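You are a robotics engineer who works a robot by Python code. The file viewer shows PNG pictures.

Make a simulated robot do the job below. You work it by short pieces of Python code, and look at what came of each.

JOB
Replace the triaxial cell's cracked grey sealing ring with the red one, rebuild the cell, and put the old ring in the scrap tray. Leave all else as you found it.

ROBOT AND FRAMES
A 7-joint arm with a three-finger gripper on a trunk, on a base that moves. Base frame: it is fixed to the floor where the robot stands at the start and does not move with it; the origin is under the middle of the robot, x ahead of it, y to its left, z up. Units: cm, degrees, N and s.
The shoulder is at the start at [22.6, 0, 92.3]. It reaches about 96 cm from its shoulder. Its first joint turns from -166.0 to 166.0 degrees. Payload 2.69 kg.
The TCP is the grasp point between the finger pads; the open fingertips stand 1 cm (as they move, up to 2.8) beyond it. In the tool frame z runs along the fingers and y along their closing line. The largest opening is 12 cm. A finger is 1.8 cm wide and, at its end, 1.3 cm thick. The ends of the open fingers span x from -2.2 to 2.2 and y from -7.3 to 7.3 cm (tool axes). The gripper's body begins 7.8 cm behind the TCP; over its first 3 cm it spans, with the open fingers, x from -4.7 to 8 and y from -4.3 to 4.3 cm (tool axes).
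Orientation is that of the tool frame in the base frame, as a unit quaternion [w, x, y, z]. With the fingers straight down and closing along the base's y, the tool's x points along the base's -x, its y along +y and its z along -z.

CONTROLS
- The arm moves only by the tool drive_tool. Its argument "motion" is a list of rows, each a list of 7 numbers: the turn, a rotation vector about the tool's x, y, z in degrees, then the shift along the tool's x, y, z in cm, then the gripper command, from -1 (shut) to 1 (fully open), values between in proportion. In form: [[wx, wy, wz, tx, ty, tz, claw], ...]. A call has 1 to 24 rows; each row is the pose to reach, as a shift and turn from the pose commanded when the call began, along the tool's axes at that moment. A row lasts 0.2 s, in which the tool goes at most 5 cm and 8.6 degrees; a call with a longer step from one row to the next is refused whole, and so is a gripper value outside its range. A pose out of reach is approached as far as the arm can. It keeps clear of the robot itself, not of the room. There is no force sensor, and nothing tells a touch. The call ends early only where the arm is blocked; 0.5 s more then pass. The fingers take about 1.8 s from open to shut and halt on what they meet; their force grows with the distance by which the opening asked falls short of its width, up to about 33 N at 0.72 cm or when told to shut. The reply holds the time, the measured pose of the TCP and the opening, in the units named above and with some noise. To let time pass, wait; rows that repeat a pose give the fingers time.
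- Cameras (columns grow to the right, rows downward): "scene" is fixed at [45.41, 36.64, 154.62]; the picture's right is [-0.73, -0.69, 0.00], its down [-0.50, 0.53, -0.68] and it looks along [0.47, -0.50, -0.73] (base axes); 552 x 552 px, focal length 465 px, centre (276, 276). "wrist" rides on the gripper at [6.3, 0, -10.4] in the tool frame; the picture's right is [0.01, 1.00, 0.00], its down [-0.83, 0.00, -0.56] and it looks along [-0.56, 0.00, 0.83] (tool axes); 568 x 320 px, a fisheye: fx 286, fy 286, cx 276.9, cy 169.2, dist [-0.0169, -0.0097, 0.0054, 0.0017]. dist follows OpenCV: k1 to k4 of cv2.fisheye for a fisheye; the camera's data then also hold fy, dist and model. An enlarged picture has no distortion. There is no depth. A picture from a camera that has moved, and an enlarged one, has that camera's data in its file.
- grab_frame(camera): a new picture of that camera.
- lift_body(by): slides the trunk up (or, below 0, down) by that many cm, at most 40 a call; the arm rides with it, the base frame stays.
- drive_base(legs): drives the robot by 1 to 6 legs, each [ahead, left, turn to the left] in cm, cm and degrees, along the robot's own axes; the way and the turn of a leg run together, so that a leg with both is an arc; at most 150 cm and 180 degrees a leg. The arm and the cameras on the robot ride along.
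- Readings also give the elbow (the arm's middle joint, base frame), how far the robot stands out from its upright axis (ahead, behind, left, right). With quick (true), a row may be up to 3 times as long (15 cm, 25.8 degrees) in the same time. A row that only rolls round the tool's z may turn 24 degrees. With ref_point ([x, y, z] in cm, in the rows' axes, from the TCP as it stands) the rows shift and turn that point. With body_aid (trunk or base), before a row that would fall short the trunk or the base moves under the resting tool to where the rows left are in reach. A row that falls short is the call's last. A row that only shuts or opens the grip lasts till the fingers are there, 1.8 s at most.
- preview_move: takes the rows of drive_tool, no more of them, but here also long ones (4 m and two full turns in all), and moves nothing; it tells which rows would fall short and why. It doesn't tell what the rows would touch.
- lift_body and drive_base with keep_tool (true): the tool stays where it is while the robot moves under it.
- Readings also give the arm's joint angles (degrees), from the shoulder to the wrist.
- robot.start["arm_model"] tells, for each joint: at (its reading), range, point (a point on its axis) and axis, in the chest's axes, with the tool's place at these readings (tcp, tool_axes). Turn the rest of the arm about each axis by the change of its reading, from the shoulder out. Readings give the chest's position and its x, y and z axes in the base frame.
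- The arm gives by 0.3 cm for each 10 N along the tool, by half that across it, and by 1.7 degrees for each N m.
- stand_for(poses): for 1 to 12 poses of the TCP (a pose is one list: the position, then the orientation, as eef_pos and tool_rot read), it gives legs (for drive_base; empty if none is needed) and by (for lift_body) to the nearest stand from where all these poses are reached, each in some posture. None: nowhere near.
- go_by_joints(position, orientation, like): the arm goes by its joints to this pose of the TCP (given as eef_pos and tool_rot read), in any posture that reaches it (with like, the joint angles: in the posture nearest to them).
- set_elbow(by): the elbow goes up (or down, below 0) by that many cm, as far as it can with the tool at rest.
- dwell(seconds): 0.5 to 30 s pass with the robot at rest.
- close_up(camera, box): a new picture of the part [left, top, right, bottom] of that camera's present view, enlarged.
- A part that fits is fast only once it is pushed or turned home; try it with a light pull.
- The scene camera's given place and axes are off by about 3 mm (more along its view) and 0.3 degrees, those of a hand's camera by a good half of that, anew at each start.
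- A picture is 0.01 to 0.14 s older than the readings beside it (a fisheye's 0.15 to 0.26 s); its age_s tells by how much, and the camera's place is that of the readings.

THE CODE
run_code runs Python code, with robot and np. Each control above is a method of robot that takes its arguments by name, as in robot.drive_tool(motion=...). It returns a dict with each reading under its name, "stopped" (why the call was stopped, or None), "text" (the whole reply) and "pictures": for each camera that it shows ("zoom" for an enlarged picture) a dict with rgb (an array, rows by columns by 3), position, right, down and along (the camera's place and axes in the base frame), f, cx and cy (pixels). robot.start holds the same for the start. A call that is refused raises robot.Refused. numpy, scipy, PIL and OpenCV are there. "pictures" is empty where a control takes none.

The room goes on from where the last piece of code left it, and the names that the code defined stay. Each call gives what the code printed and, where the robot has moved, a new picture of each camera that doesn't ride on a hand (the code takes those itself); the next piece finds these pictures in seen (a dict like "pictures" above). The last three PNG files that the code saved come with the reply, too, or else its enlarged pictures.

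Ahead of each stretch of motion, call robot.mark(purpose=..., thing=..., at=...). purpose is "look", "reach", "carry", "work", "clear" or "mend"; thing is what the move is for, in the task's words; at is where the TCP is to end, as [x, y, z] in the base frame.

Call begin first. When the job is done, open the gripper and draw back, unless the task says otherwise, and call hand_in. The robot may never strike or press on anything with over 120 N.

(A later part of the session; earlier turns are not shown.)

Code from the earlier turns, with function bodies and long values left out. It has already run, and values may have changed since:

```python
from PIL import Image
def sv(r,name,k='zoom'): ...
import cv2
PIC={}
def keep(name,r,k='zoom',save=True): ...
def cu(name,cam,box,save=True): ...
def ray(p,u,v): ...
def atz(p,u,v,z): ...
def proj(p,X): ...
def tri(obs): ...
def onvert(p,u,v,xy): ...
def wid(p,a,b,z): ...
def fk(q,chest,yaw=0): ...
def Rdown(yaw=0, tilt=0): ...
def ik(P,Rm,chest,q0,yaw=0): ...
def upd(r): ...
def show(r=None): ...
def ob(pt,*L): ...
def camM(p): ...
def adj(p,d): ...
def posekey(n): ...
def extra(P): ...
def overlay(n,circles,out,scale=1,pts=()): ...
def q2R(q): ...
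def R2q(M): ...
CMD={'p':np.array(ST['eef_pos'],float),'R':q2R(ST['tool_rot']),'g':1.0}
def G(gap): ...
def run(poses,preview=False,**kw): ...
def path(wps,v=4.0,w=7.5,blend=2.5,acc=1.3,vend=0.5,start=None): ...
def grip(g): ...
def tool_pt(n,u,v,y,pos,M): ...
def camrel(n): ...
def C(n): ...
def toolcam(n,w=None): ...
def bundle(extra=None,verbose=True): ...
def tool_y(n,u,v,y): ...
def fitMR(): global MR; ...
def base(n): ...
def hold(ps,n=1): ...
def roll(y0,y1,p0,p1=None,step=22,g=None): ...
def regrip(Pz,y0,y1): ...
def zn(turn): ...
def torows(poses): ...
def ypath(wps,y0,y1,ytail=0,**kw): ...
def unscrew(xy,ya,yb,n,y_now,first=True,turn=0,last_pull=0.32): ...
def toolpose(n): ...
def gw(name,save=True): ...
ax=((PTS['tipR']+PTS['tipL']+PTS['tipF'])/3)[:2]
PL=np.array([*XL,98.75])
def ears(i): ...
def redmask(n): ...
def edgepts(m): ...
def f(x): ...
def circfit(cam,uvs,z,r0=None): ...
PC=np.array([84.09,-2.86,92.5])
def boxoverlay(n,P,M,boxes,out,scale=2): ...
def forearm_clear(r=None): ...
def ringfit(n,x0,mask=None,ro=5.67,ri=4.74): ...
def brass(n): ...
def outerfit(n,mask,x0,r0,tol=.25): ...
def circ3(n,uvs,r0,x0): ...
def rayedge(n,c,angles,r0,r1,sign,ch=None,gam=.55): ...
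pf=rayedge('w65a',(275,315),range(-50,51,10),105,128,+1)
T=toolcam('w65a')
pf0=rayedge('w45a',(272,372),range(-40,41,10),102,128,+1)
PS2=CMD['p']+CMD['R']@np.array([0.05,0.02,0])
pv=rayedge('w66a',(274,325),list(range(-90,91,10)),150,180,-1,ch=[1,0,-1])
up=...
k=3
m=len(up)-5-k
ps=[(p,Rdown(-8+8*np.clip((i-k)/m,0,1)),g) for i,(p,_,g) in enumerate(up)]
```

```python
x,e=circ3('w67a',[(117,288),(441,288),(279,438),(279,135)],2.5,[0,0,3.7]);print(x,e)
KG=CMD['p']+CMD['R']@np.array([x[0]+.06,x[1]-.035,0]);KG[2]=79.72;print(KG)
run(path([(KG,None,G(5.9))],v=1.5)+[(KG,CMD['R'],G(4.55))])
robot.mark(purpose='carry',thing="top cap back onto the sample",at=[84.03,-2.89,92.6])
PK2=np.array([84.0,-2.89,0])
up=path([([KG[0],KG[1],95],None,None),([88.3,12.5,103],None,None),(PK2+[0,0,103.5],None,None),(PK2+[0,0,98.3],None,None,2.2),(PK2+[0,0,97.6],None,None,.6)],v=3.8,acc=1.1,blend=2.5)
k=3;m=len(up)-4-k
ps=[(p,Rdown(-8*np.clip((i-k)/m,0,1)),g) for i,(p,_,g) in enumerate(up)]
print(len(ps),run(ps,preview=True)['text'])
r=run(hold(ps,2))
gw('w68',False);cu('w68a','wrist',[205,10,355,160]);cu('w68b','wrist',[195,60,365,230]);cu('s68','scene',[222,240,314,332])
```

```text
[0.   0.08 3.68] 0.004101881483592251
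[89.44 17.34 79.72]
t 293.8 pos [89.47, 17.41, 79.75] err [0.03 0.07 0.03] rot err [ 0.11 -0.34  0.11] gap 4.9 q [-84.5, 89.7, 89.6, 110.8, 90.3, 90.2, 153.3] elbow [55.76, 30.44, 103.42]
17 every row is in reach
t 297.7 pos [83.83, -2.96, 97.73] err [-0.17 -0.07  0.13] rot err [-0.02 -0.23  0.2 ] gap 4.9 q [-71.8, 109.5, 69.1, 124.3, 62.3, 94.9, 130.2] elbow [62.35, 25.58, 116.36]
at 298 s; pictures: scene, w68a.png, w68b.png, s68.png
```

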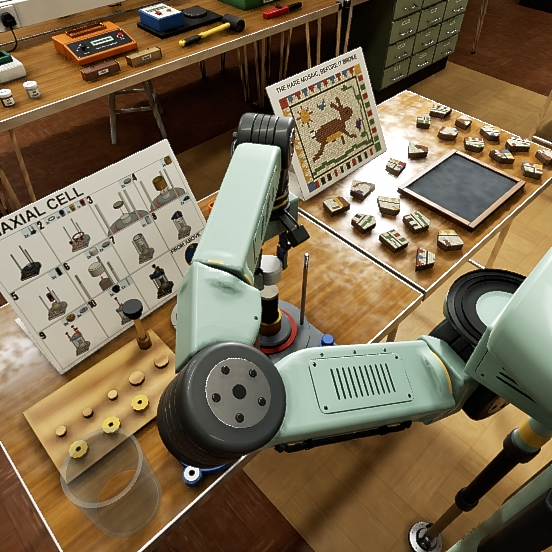

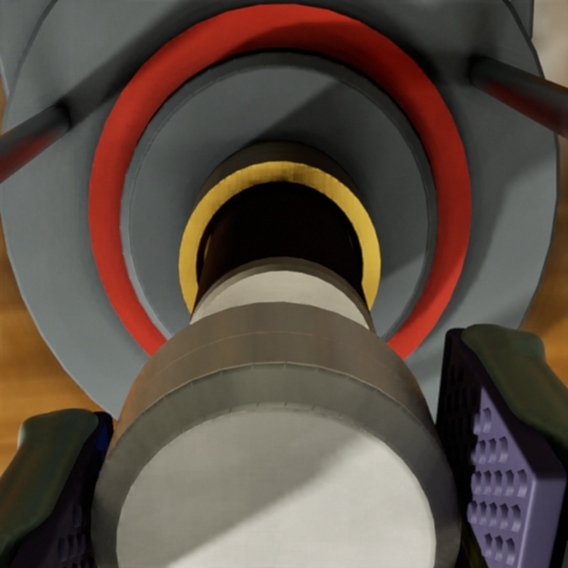

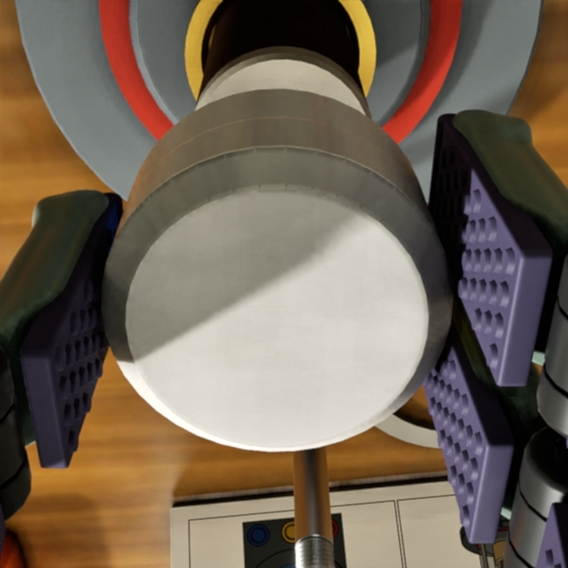

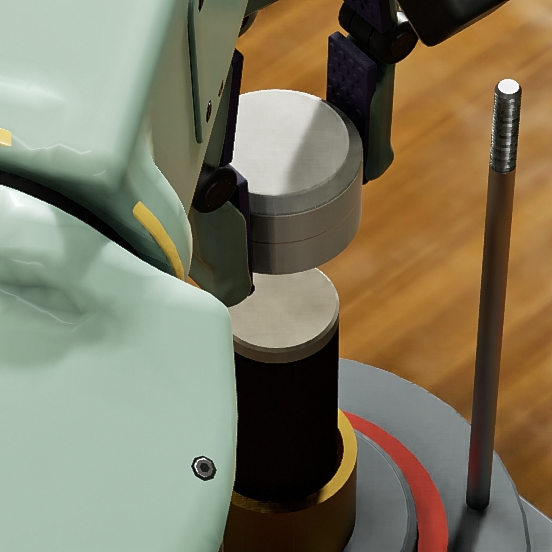

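```python
T=toolcam('w68a');tz=toolpose('w68')[0][2]
pv=rayedge('w68a',(279,264),list(range(-100,101,10)),93,112,-1,ch=[1,0,-1]);sl=circ3('w68a',pv,2.6,[0,0,14]);print('sleeve',sl,tz-83.7)
pd=rayedge('w68a',(281,355),range(-55,56,10),90,104,-1);zd=sl[0][2]-6.65
print('disc lower edge',circfit(T,pd,zd,1.9),circfit(T,pd,zd))
print('cap',circ3('w68b',[(102,303),(452,303),(277,451),(277,146)],2.5,[0,0,.4]),'at removal',circ3('w39a',[(107,367),(449,367),(278,514),(278,215)],2.5,[0,0,.4]))
pc=rayedge('w68a',(279,445),range(-28,29,7),135,152,+1);print('cap skirt',circfit(T,pc,2.9,2.5))
```

```text
sleeve (array([ 0.  ,  0.15, 14.  ]), np.float64(0.011124214922165088)) 13.973608581790145
disc lower edge (array([0.04, 0.15, 5.  ]), np.float64(0.08622500141157596)) (array([0.06, 0.15, 1.88]), np.float64(0.08559192486685885))
cap (array([-0.11,  0.02,  0.42]), np.float64(0.002611031041832579)) at removal (array([-0.07,  0.04,  0.44]), np.float64(0.004104097290723807))
cap skirt (array([-0.1 ,  0.01,  5.  ]), np.float64(0.0041910230663377845))
at 298 s; pictures: none, as the robot has not moved
```

```python
PK3=CMD['p']+CMD['R']@np.array([0.17,0.135,0]);PK3[2]=92.45;print(PK3)
r=run(hold(path([(PK3+[0,0,3.0],None,None,1.2),(PK3+[0,0,1.8],None,None,1.0),(PK3,None,None,.5)],v=1.2,blend=.3),2))
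gw('w69',False);cu('w69a','wrist',[195,40,365,210]);cu('s69','scene',[222,250,314,342],False)
overlay('s69',[(*ax,92.5,2.1),(*ax,92.15,2.5,(255,0,0)),(*ax,89.7,2.5,(0,255,255))],'a.png',2)
```

```text
[83.85 -2.73 92.45]
t 299.6 pos [83.72, -2.66, 92.42] err [-0.13  0.07 -0.03] rot err [-0.02 -0.34  0.2 ] gap 4.9 q [-72.2, 105.9, 75.1, 128.4, 68.5, 91.1, 129.0] elbow [62.0, 26.53, 113.98]
at 300 s; pictures: scene, w69a.png, a.png
```

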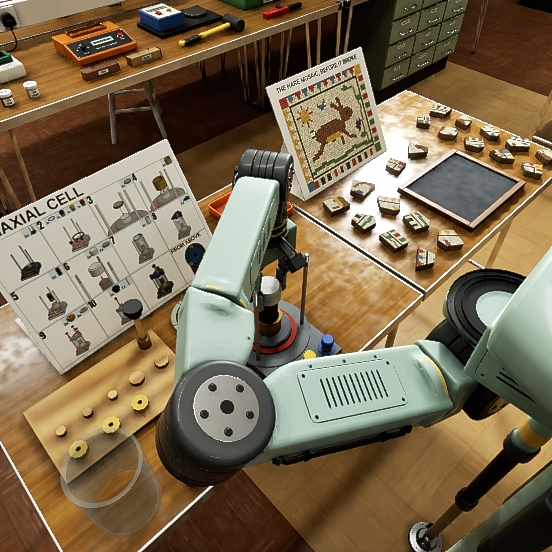

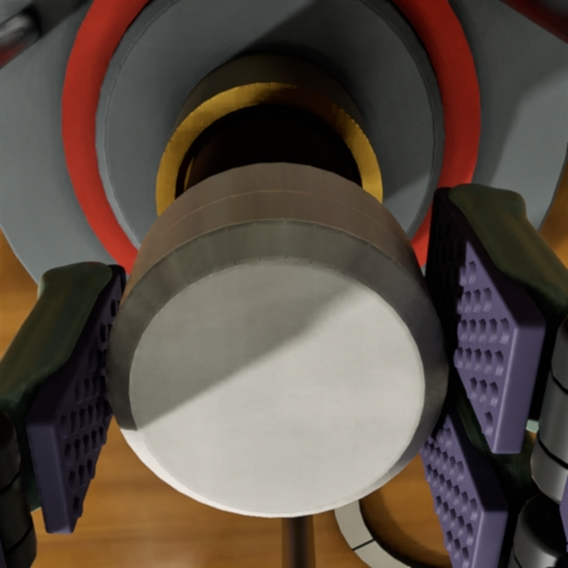

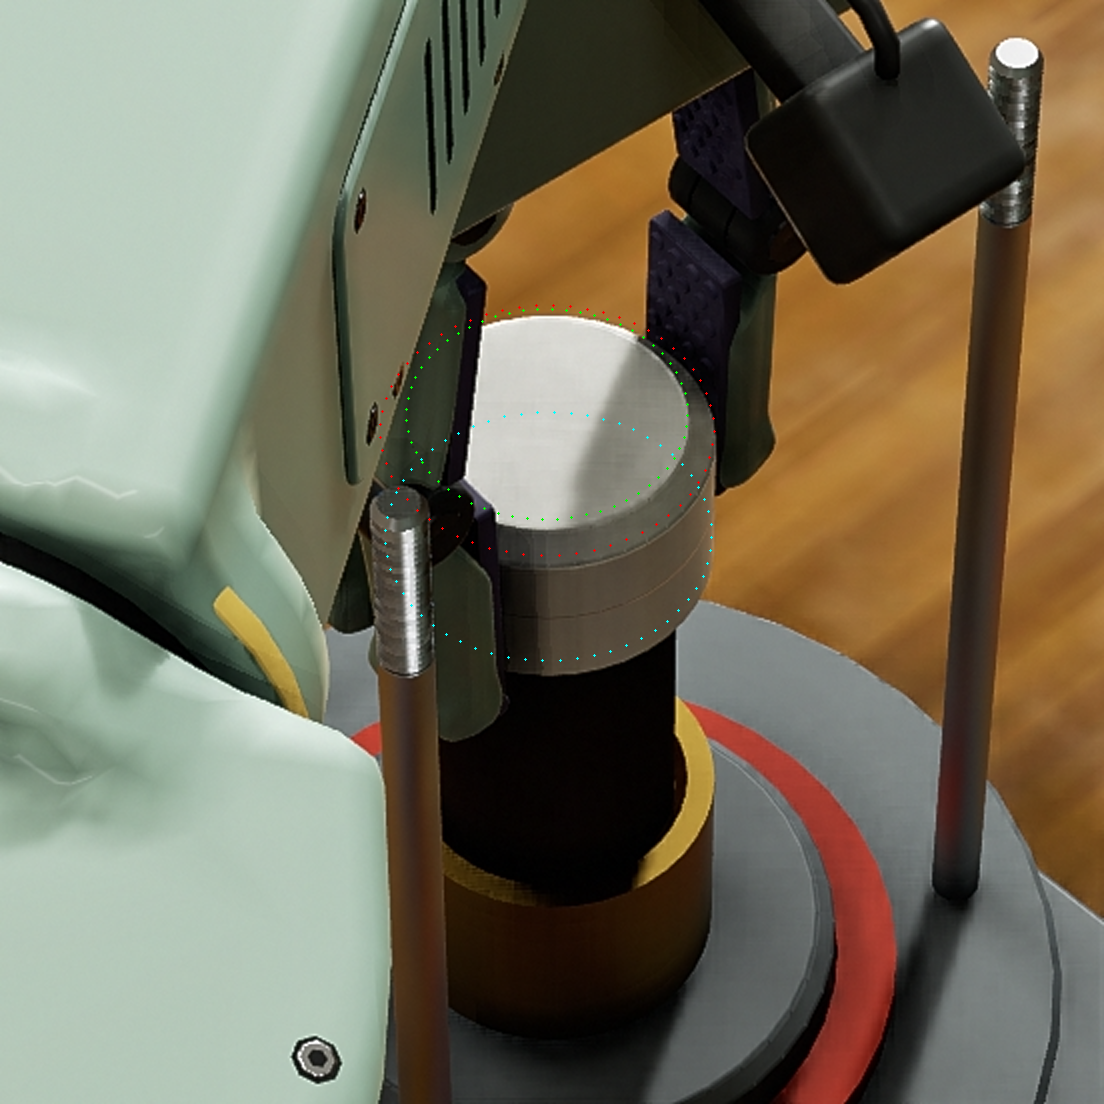

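```python
pv=rayedge('w69a',(270,194),list(range(-90,91,10)),104,122,-1,ch=[1,0,-1]);sl=circ3('w69a',pv,2.6,[0,0,8.8]);print('sleeve',sl)
pv=rayedge('w39a',(270,174),list(range(-90,91,10)),101,120,-1,ch=[1,0,-1]);print('sleeve at removal (+0.7)',circ3('w39a',pv,2.6,[0,0,9.5]))
print('cap',circ3('w69a',[(107,370),(449,370),(278,517),(278,219)],2.5,[0,0,.4]))
print(toolpose('w69')[1][:,2],toolpose('w39')[1][:,2])
```

```text
sleeve (array([-0.21, -0.14,  8.87]), np.float64(0.03098485429558151))
sleeve at removal (+0.7) (array([ 0.05, -0.14,  9.52]), np.float64(0.012881395139836105))
cap (array([-0.12,  0.04,  0.42]), np.float64(0.0031661901346855537))
[ 0. -0. -1.] [ 0.    0.01 -1.  ]
at 300 s; pictures: none, as the robot has not moved
```

```python
PK4=CMD['p']+CMD['R']@np.array([-0.12,-0.16,0]);PK4[2]=92.4
r=run([(PK4,Rdown(-8),CMD['g'])]*2)
gw('w70',False);cu('w70a','wrist',[195,40,365,210],False)
pv=rayedge('w70a',(275,192),list(range(-90,91,10)),104,122,-1,ch=[1,0,-1]);print('sleeve',circ3('w70a',pv,2.6,[0,0,8.8]))
robot.mark(purpose='clear',thing="sample's top cap",at=[84,-2.9,102])
run([(PK4,Rdown(-8),G(5.3)),(PK4,Rdown(-8),G(6.4))])
robot.mark(purpose='reach',thing='clear cylinder',at=[78.5,35,89.3])
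up=path([([PK4[0],PK4[1],103.5],None,G(6.6)),([83,15,103],None,G(10)),([78.5,35,100],None,1.0),([78.5,35,94.0],None,None),([78.5,35,93.3],None,None,.6)],v=4.2,blend=3)
k=3;m=len(up)-3-k
ps=[(p,Rdown(-8+38*np.clip((i-k)/m,0,1)),g) for i,(p,_,g) in enumerate(up)]
print(len(ps),run(ps,preview=True)['text'])
r=run(hold(ps,2))
gw('w71');cu('w71a','wrist',[140,0,420,280]);cu('s71','scene',[222,250,314,342],False)
Image.fromarray(np.hstack([PIC['s36t']['rgb'],PIC['s71']['rgb']])).save('cmp.png')
```

```text
t 300.2 pos [83.8, -2.79, 92.48] err [-0.15  0.12  0.08] rot err [-0.02 -0.23  0.2 ] gap 4.9 q [-71.9, 106.0, 75.3, 128.3, 68.6, 91.1, 128.9] elbow [62.3, 26.19, 113.8]
sleeve (array([-0.2 , -0.09,  8.88]), np.float64(0.025270742229256182))
t 301.4 pos [83.85, -2.78, 92.35] err [-0.1   0.13 -0.05] rot err [ 0.11 -0.12  0.2 ] gap 6.36 q [-71.8, 105.9, 75.4, 128.3, 68.7, 91.1, 128.8] elbow [62.59, 26.21, 113.75]
17 every row is in reach
t 305.3 pos [78.36, 35.01, 93.37] err [-0.14  0.01  0.07] rot err [ 0.    0.   -0.23] gap 11.88 q [-104.2, 99.3, 77.7, 99.5, 78.6, 100.4, 152.7] elbow [43.03, 29.82, 109.7]
at 305 s; pictures: scene, w71.png, w71a.png, cmp.png
```

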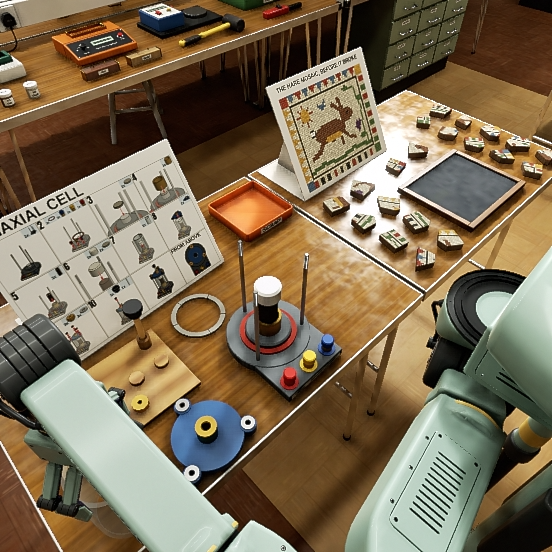

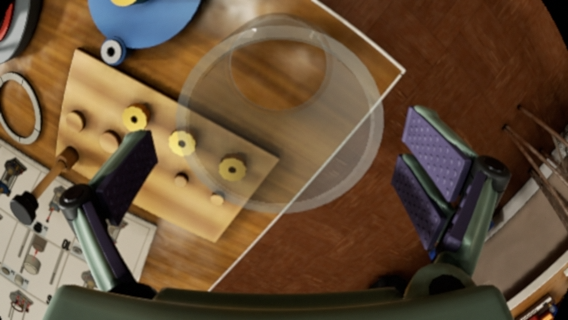

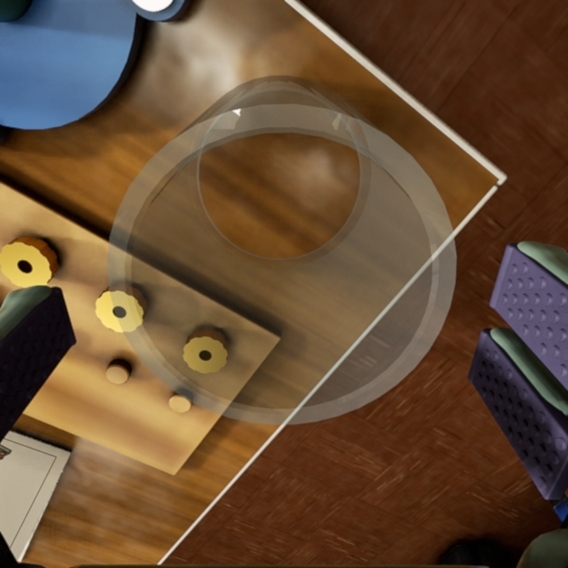

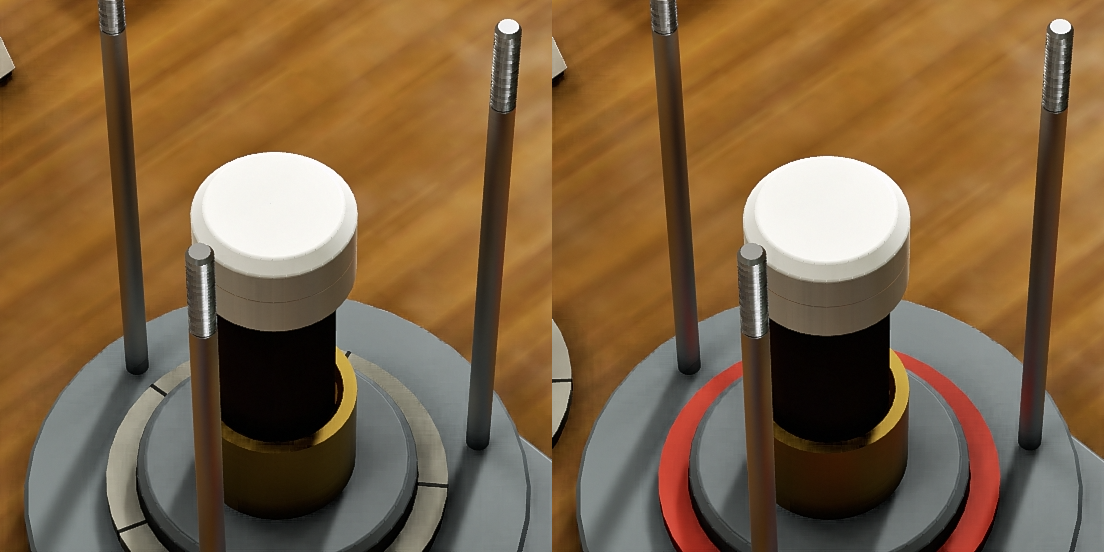

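```python
x,e=circ3('w71a',[(108,268),(457,262),(282,104),(282,425)],5.39,[0,0,2.5]);print(x,e)
CG=CMD['p']+CMD['R']@np.array([x[0]+.05,x[1],0]);CG[2]=89.3;print(CG)
run(path([(CG,None,None)],v=1.6)+[(CG,CMD['R'],G(10.2))])
robot.mark(purpose='carry',thing='clear cylinder back onto the red ring',at=[float(PC[0]),float(PC[1]),92.5])
up=path([([CG[0],CG[1],98],None,None),([85,24,105],None,None),([88,10,112.8],None,None),([PC[0],PC[1],113.2],None,None)],v=3.6,acc=1.0,blend=3)
k=2;m=len(up)-2-k
ps=[(p,Rdown(30-38*np.clip((i-k)/m,0,1)),g) for i,(p,_,g) in enumerate(up)]
print(len(ps),run(ps,preview=True)['text']);print(np.array([p for p,_,_ in ps]))
```

```text
[-0.27  0.15  2.4 ] 0.003655671774334124
[78.61 35.24 89.3 ]
t 307.7 pos [78.49, 35.05, 89.27] err [-0.12 -0.19 -0.03] rot err [-0.11 -0.03 -0.2 ] gap 10.73 q [-104.5, 96.3, 81.0, 100.9, 82.0, 97.5, 152.5] elbow [42.73, 30.58, 107.72]
18 every row is in reach
[[ 78.61  35.24  90.25]
 [ 78.61  35.24  92.14]
 [ 78.61  35.24  94.97]
 [ 79.04  34.48  97.93]
 [ 80.32  32.24  99.87]
 [ 81.83  29.57 101.53]
 [ 83.35  26.9  103.19]
 [ 84.71  24.18 104.85]
 [ 85.58  21.27 106.52]
 [ 86.23  18.28 108.19]
 [ 86.87  15.29 109.86]
 [ 87.5   12.29 111.52]
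 [ 87.57   9.18 112.65]
 [ 86.75   5.88 112.93]
 [ 85.74   2.57 113.03]
 [ 84.92  -0.14 113.12]
 [ 84.37  -1.95 113.17]
 [ 84.09  -2.86 113.2 ]]
at 308 s; pictures: scene
```

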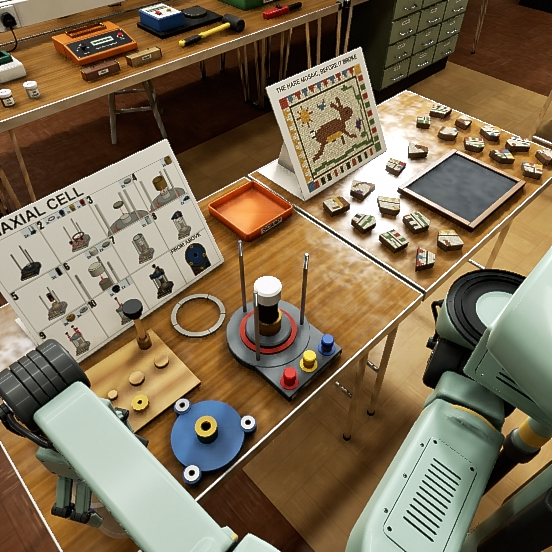

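```python
r=run(hold(ps,2))
gw('w72',False);cu('w72a','wrist',[190,0,370,180],False);cu('w72b','wrist',[130,0,430,300],False)
def tooloverlay(n,circles,out,scale=2):
    p=toolcam(n);im=cv2.resize(PIC[n]['rgb'],None,fx=scale,fy=scale,interpolation=cv2.INTER_CUBIC)
    for x,y,z,rad,col in circles:
        t=np.linspace(0,2*np.pi,72,endpoint=False)
        for u,v in (proj(p,np.c_[x+rad*np.cos(t),y+rad*np.sin(t),np.full(72,z)])+.5)*scale-.5: cv2.circle(im,(int(round(u)),int(round(v))),1,col,-1)
    Image.fromarray(im).save(out)
tooloverlay('w72a',[(0,0,13.45,5.39,(0,255,0)),(0,0,13.45,4.75,(0,255,255))],'a.png')
tooloverlay('w72b',[(0,0,-1.6,5.39,(0,255,0))],'b.png')
```

```text
t 311.9 pos [84.08, -2.84, 113.19] err [-0.01  0.02 -0.01] rot err [ 0.11 -0.01 -0.02] gap 10.73 q [-69.3, 119.9, 56.2, 105.7, 49.8, 109.3, 134.9] elbow [61.95, 21.92, 122.58]
at 312 s; pictures: scene, a.png, b.png
```

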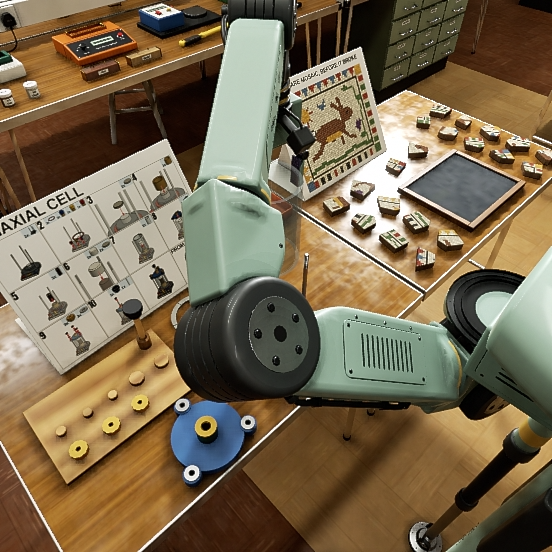

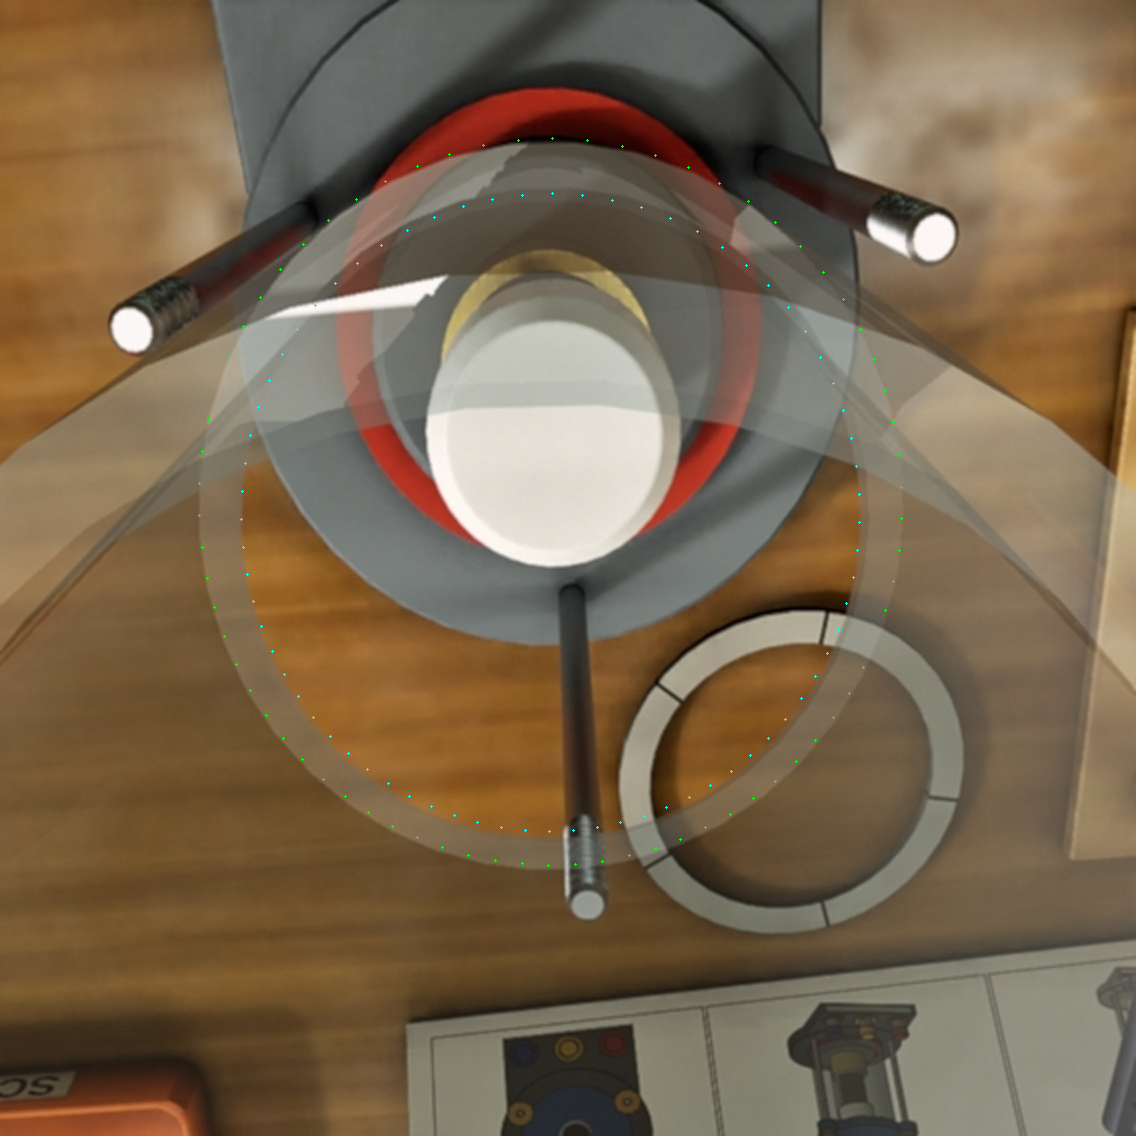

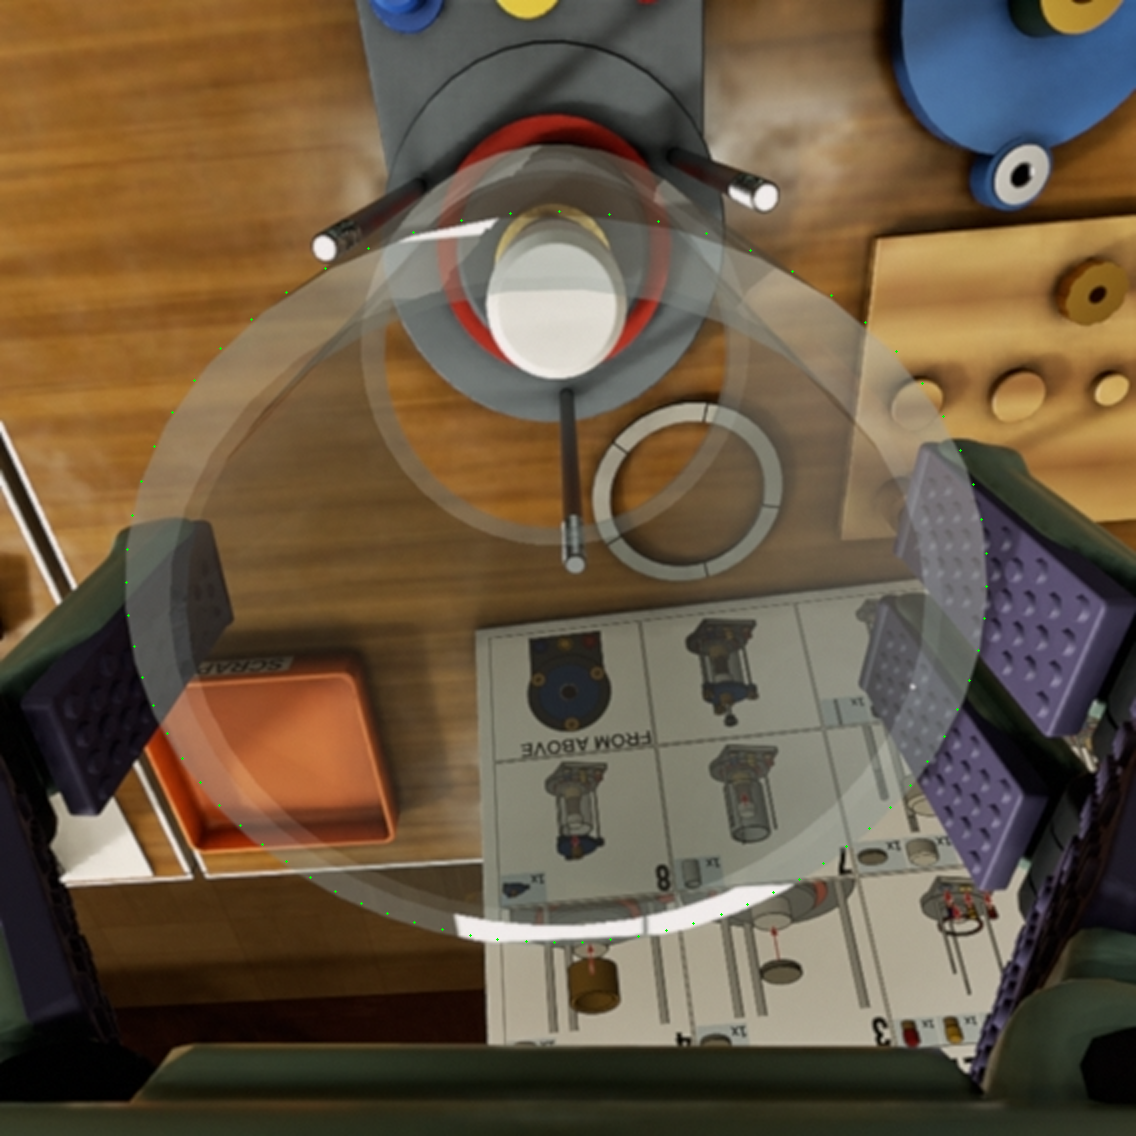

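```python
PC2=np.array([84.05,-2.88,94.2])
r=run(hold(path([(PC2+[0,0,.8],None,None),(PC2,None,None,.6)],v=3.0,acc=1.0,blend=.3),2))
gw('w73',False);cu('w73a','wrist',[190,0,370,180],False)
pv=rayedge('w73a',(272,300),list(range(-80,81,10)),86,112,-1,ch=[1,0,-1]);sl=circ3('w73a',pv,2.6,[0,0,10.5]);print('sleeve',sl)
tooloverlay('w73a',[(-.05,0,13.45,5.39,(0,255,0)),(sl[0][0],sl[0][1],sl[0][2],2.6,(0,255,255)),(sl[0][0],sl[0][1],sl[0][2]+4.65,5.7,(255,255,0))],'a.png')
cu('s73','scene',[222,285,314,377])
```

```text
t 314.4 pos [84.01, -2.99, 94.22] err [-0.04 -0.11  0.02] rot err [ 0.12  0.11 -0.02] gap 10.73 q [-71.6, 107.3, 73.5, 126.9, 66.3, 92.3, 129.4] elbow [62.34, 25.87, 114.78]
sleeve (array([-0.05,  0.03, 10.54]), np.float64(0.02914775275660686))
at 314 s; pictures: scene, a.png, s73.png
```

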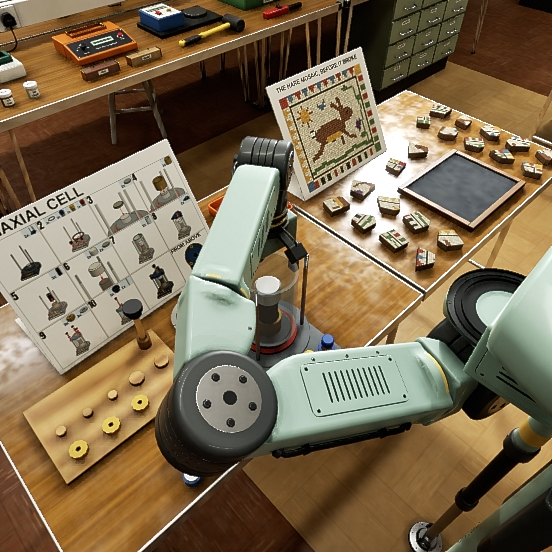

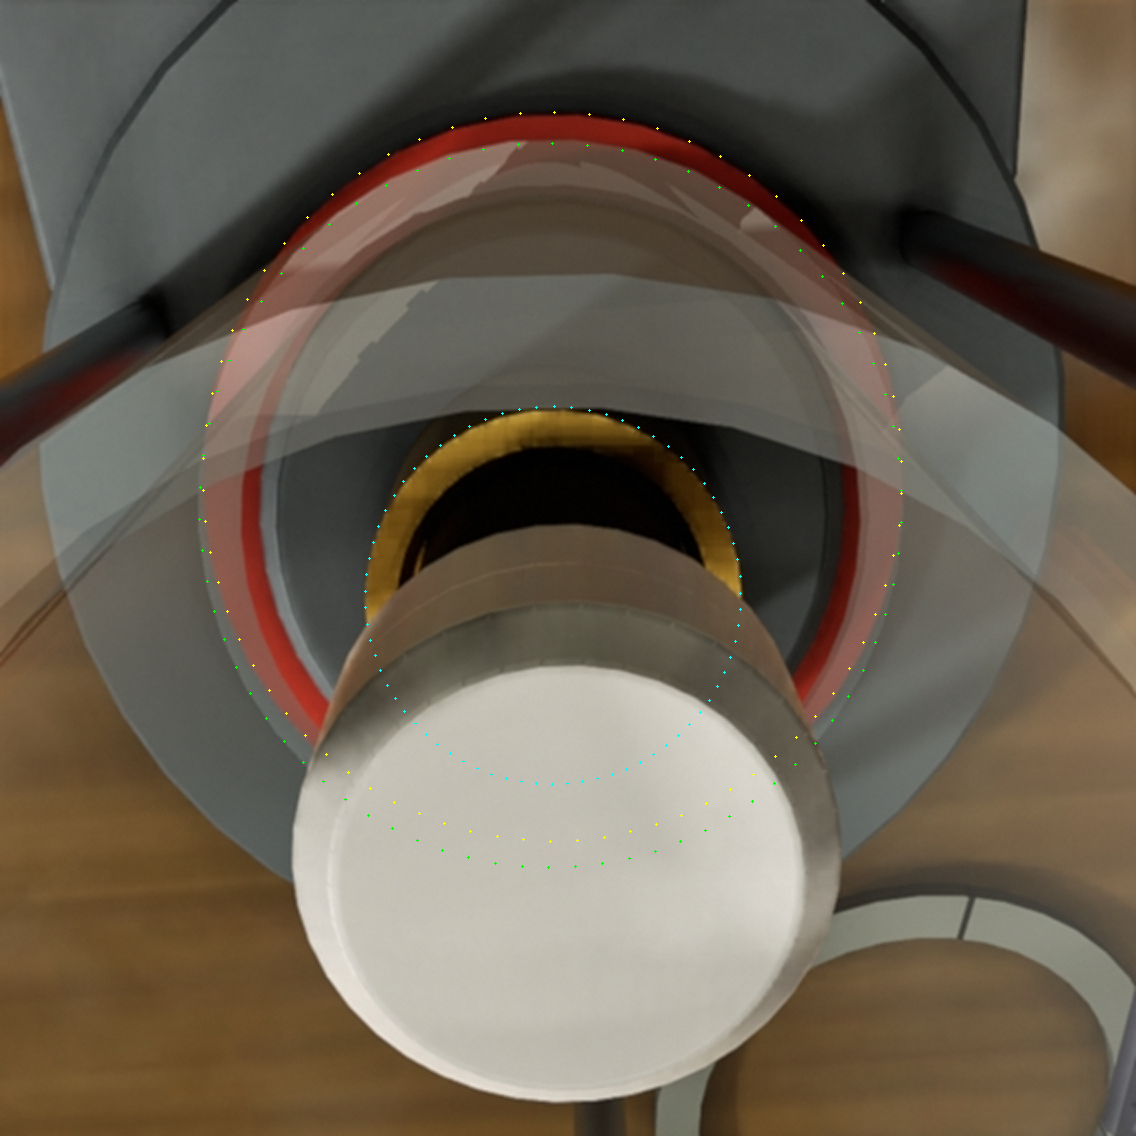

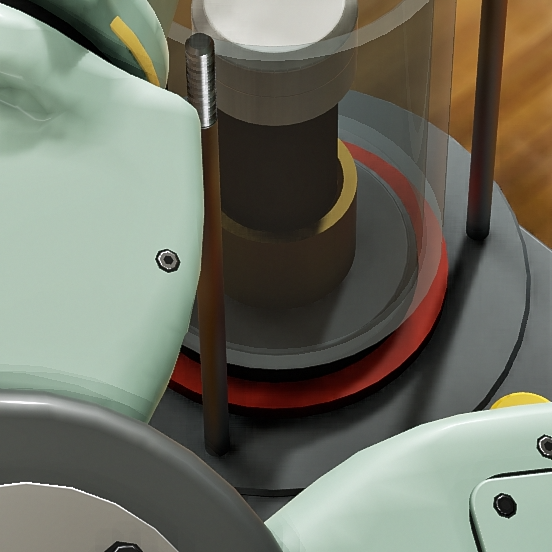

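```python
PC3=PC2.copy();PC3[2]=92.15
r=run(hold(path([(PC3,None,None)],v=.55),2))
gw('w74',False);cu('w74a','wrist',[190,0,370,180],False)
pv=rayedge('w74a',(276,332),list(range(-70,71,10)),94,120,-1,ch=[1,0,-1]);sl=circ3('w74a',pv,2.6,[0,0,8.8]);print('sleeve',sl)
cu('s74','scene',[222,285,314,377],False)
Image.fromarray(np.hstack([PIC['s0bot']['rgb'],PIC['s74']['rgb']])).save('cmp.png')
cu('s74t','scene',[222,235,314,327],False);overlay('s74t',[(*ax,94.1,5.4),(*ax,94.1,4.9,(255,0,0))],'a.png',2)
```

```text
t 315.7 pos [83.92, -2.89, 92.38] err [-0.13 -0.01  0.23] rot err [0.   0.   0.09] gap 10.73 q [-71.6, 106.1, 75.7, 128.0, 68.6, 90.9, 129.1] elbow [62.41, 26.3, 113.97]
sleeve (array([-0.03, -0.04,  8.87]), np.float64(0.017261953789145412))
at 316 s; pictures: scene, cmp.png, a.png
```

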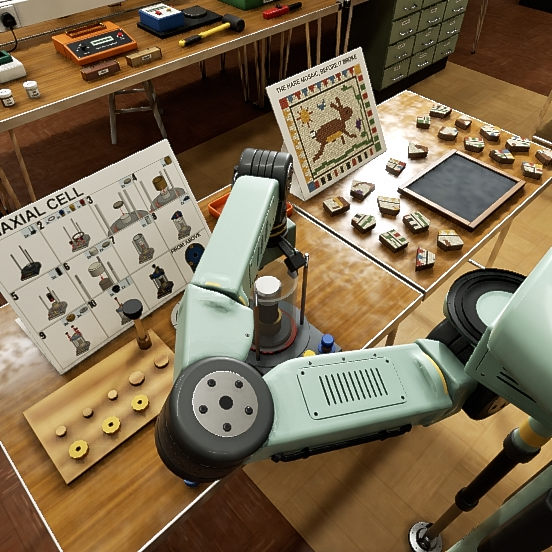

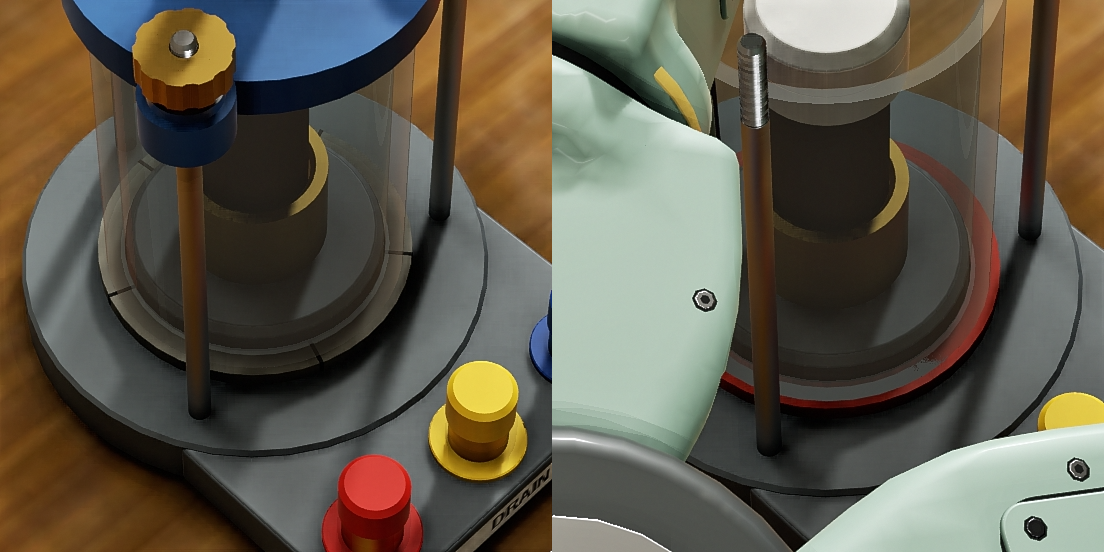

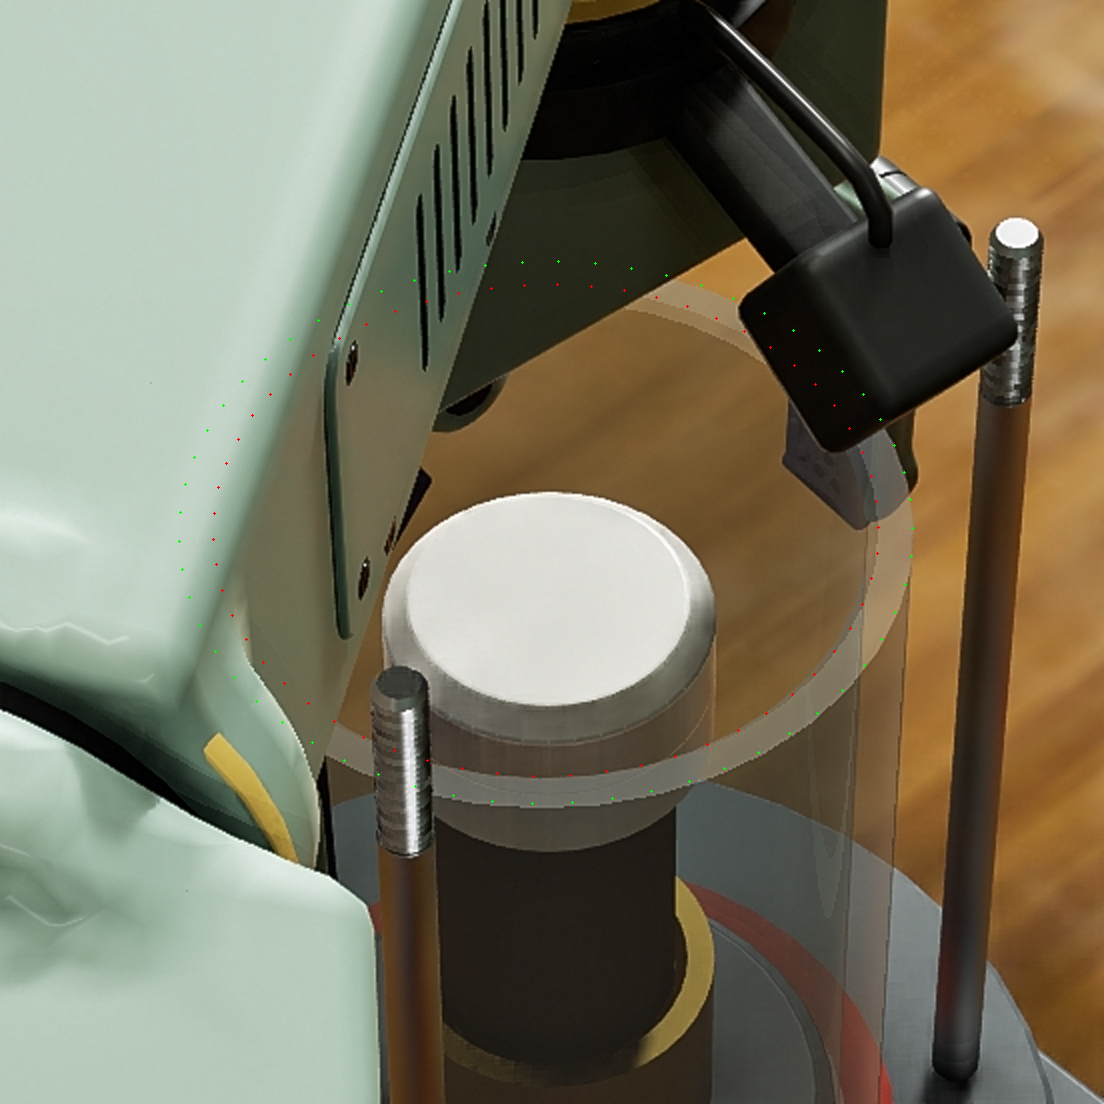

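```python
robot.mark(purpose='clear',thing='clear cylinder',at=[84.05,-2.88,102])
PC3[2]=92.35
run([(PC3,Rdown(-8),1.0)])
robot.mark(purpose='reach',thing='lid',at=[76.9,19.5,81.2])
up=path([([PC3[0],PC3[1],103.5],None,1.0),([78.5,15,102.5],None,G(6.5)),([76.9,19.5,96],None,G(5.6)),([76.9,19.5,85.6],None,None),([76.9,19.5,84.9],None,None,.6)],v=4.2,blend=3)
k=4;m=len(up)-4-k
ps=[(p,Rdown(-8+8*np.clip((i-k)/m,0,1)),g) for i,(p,_,g) in enumerate(up)]
print(len(ps),run(ps,preview=True)['text'])
r=run(hold(ps,2))
gw('w75');cu('w75a','wrist',[215,55,345,185]);cu('s75','scene',[215,215,345,345])
```

```text
t 316.5 pos [83.93, -2.9, 92.23] err [-0.12 -0.02 -0.12] rot err [0.   0.   0.09] gap 12.04 q [-71.6, 106.0, 75.8, 128.1, 68.7, 90.9, 129.0] elbow [62.41, 26.3, 113.97]
16 every row is in reach
t 320.2 pos [76.64, 19.54, 84.81] err [-0.26  0.04 -0.09] rot err [ 0.23 -0.34 -0.11] gap 5.64 q [-105.8, 93.9, 83.3, 128.2, 83.0, 92.6, 157.0] elbow [42.05, 30.34, 105.91]
at 320 s; pictures: scene, w75.png, w75a.png, s75.png
```

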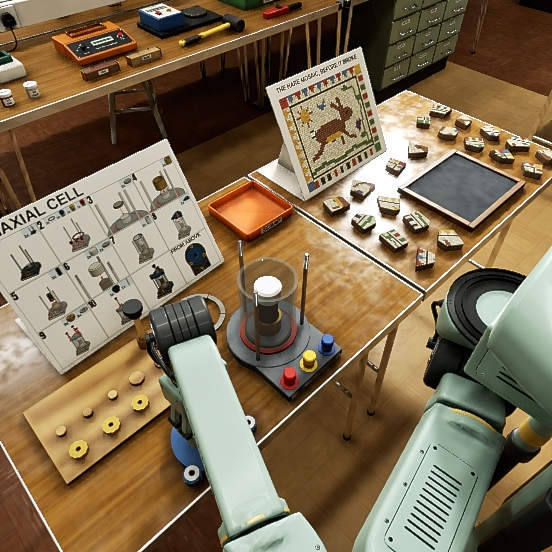

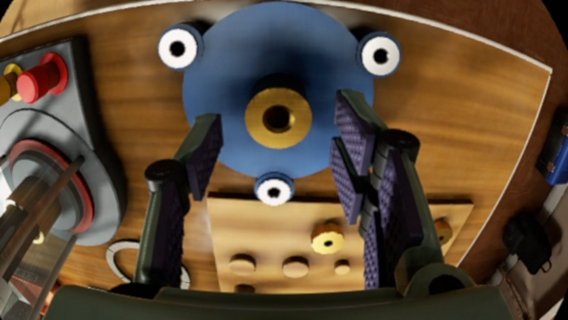

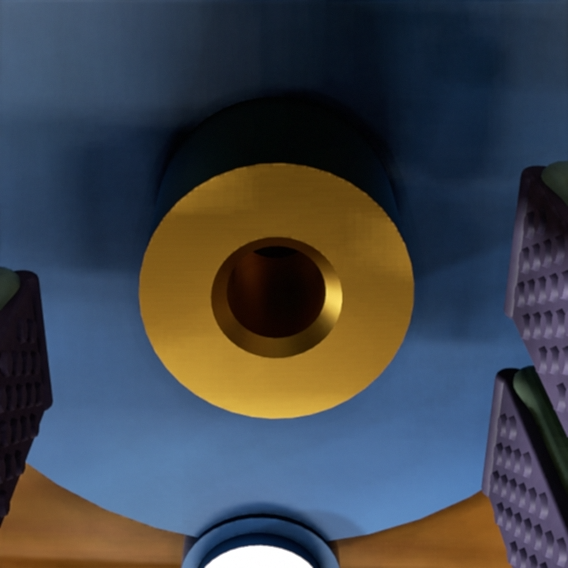

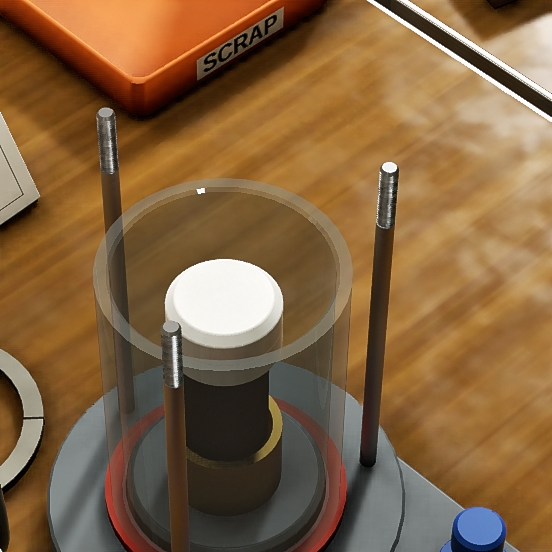

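```python
x,e=circ3('w75a',[(139,290),(414,290),(277,163),(277,419)],1.8,[0,0,3.7]);print(x,e)
cu('w30a','wrist',[215,85,345,215],False) if False else None
print('boss at first grip',circ3('w28a',rayedge('w28a',(278,278),range(0,360,30),150,200,-1,ch=[1,0,-1]),1.8,[0,0,.1]))
LG=CMD['p']+CMD['R']@np.array([x[0]+.05,x[1]-.04,0]);LG[2]=81.2;print(LG)
run(path([(LG,None,G(4.8))],v=1.6)+[(LG,CMD['R'],G(2.6))])
robot.mark(purpose='carry',thing='lid back onto the rods',at=[float(PL[0]),float(PL[1]),98.75])
ps=path([([LG[0],LG[1],103],None,None),([79.5,12,106.3],None,None),([PL[0],PL[1],106.3],None,None),([PL[0],PL[1],105.75],None,None,.5)],v=3.2,acc=.9,blend=3.5)
print(len(ps),run(ps,preview=True)['text'])
r=run(hold(ps,2))
gw('w76');ears(76);cu('s76','scene',[215,190,335,310],False)
A=np.hstack([PIC[f'w30{s}']['rgb'] for s in 'RFL']);B=np.hstack([PIC[f'w76{s}']['rgb'] for s in 'RFL'])
Image.fromarray(np.vstack([A,B])).save('cmp.png')
Image.fromarray(np.hstack([PIC['s30']['rgb'],PIC['s76']['rgb']])).save('a.png')
```

```text
[0.01 0.05 3.6 ] 0.0014835122282983448
boss at first grip (array([0.18, 0.02, 0.06]), np.float64(0.007509212467463833))
[76.84 19.51 81.2 ]
t 321.9 pos [76.73, 19.52, 81.2] err [-0.11  0.01  0.  ] rot err [ 0.11 -0.23  0.  ] gap 3.52 q [-105.6, 91.6, 88.4, 128.7, 87.9, 90.1, 156.7] elbow [42.03, 30.38, 104.36]
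19 every row is in reach
t 326.2 pos [84.01, -2.96, 105.69] err [-0.27 -0.09 -0.06] rot err [ 0.11 -0.23  0.  ] gap 3.52 q [-70.7, 114.3, 61.2, 115.8, 55.2, 102.5, 124.4] elbow [62.09, 24.18, 119.43]
at 326 s; pictures: scene, w76.png, cmp.png, a.png
```

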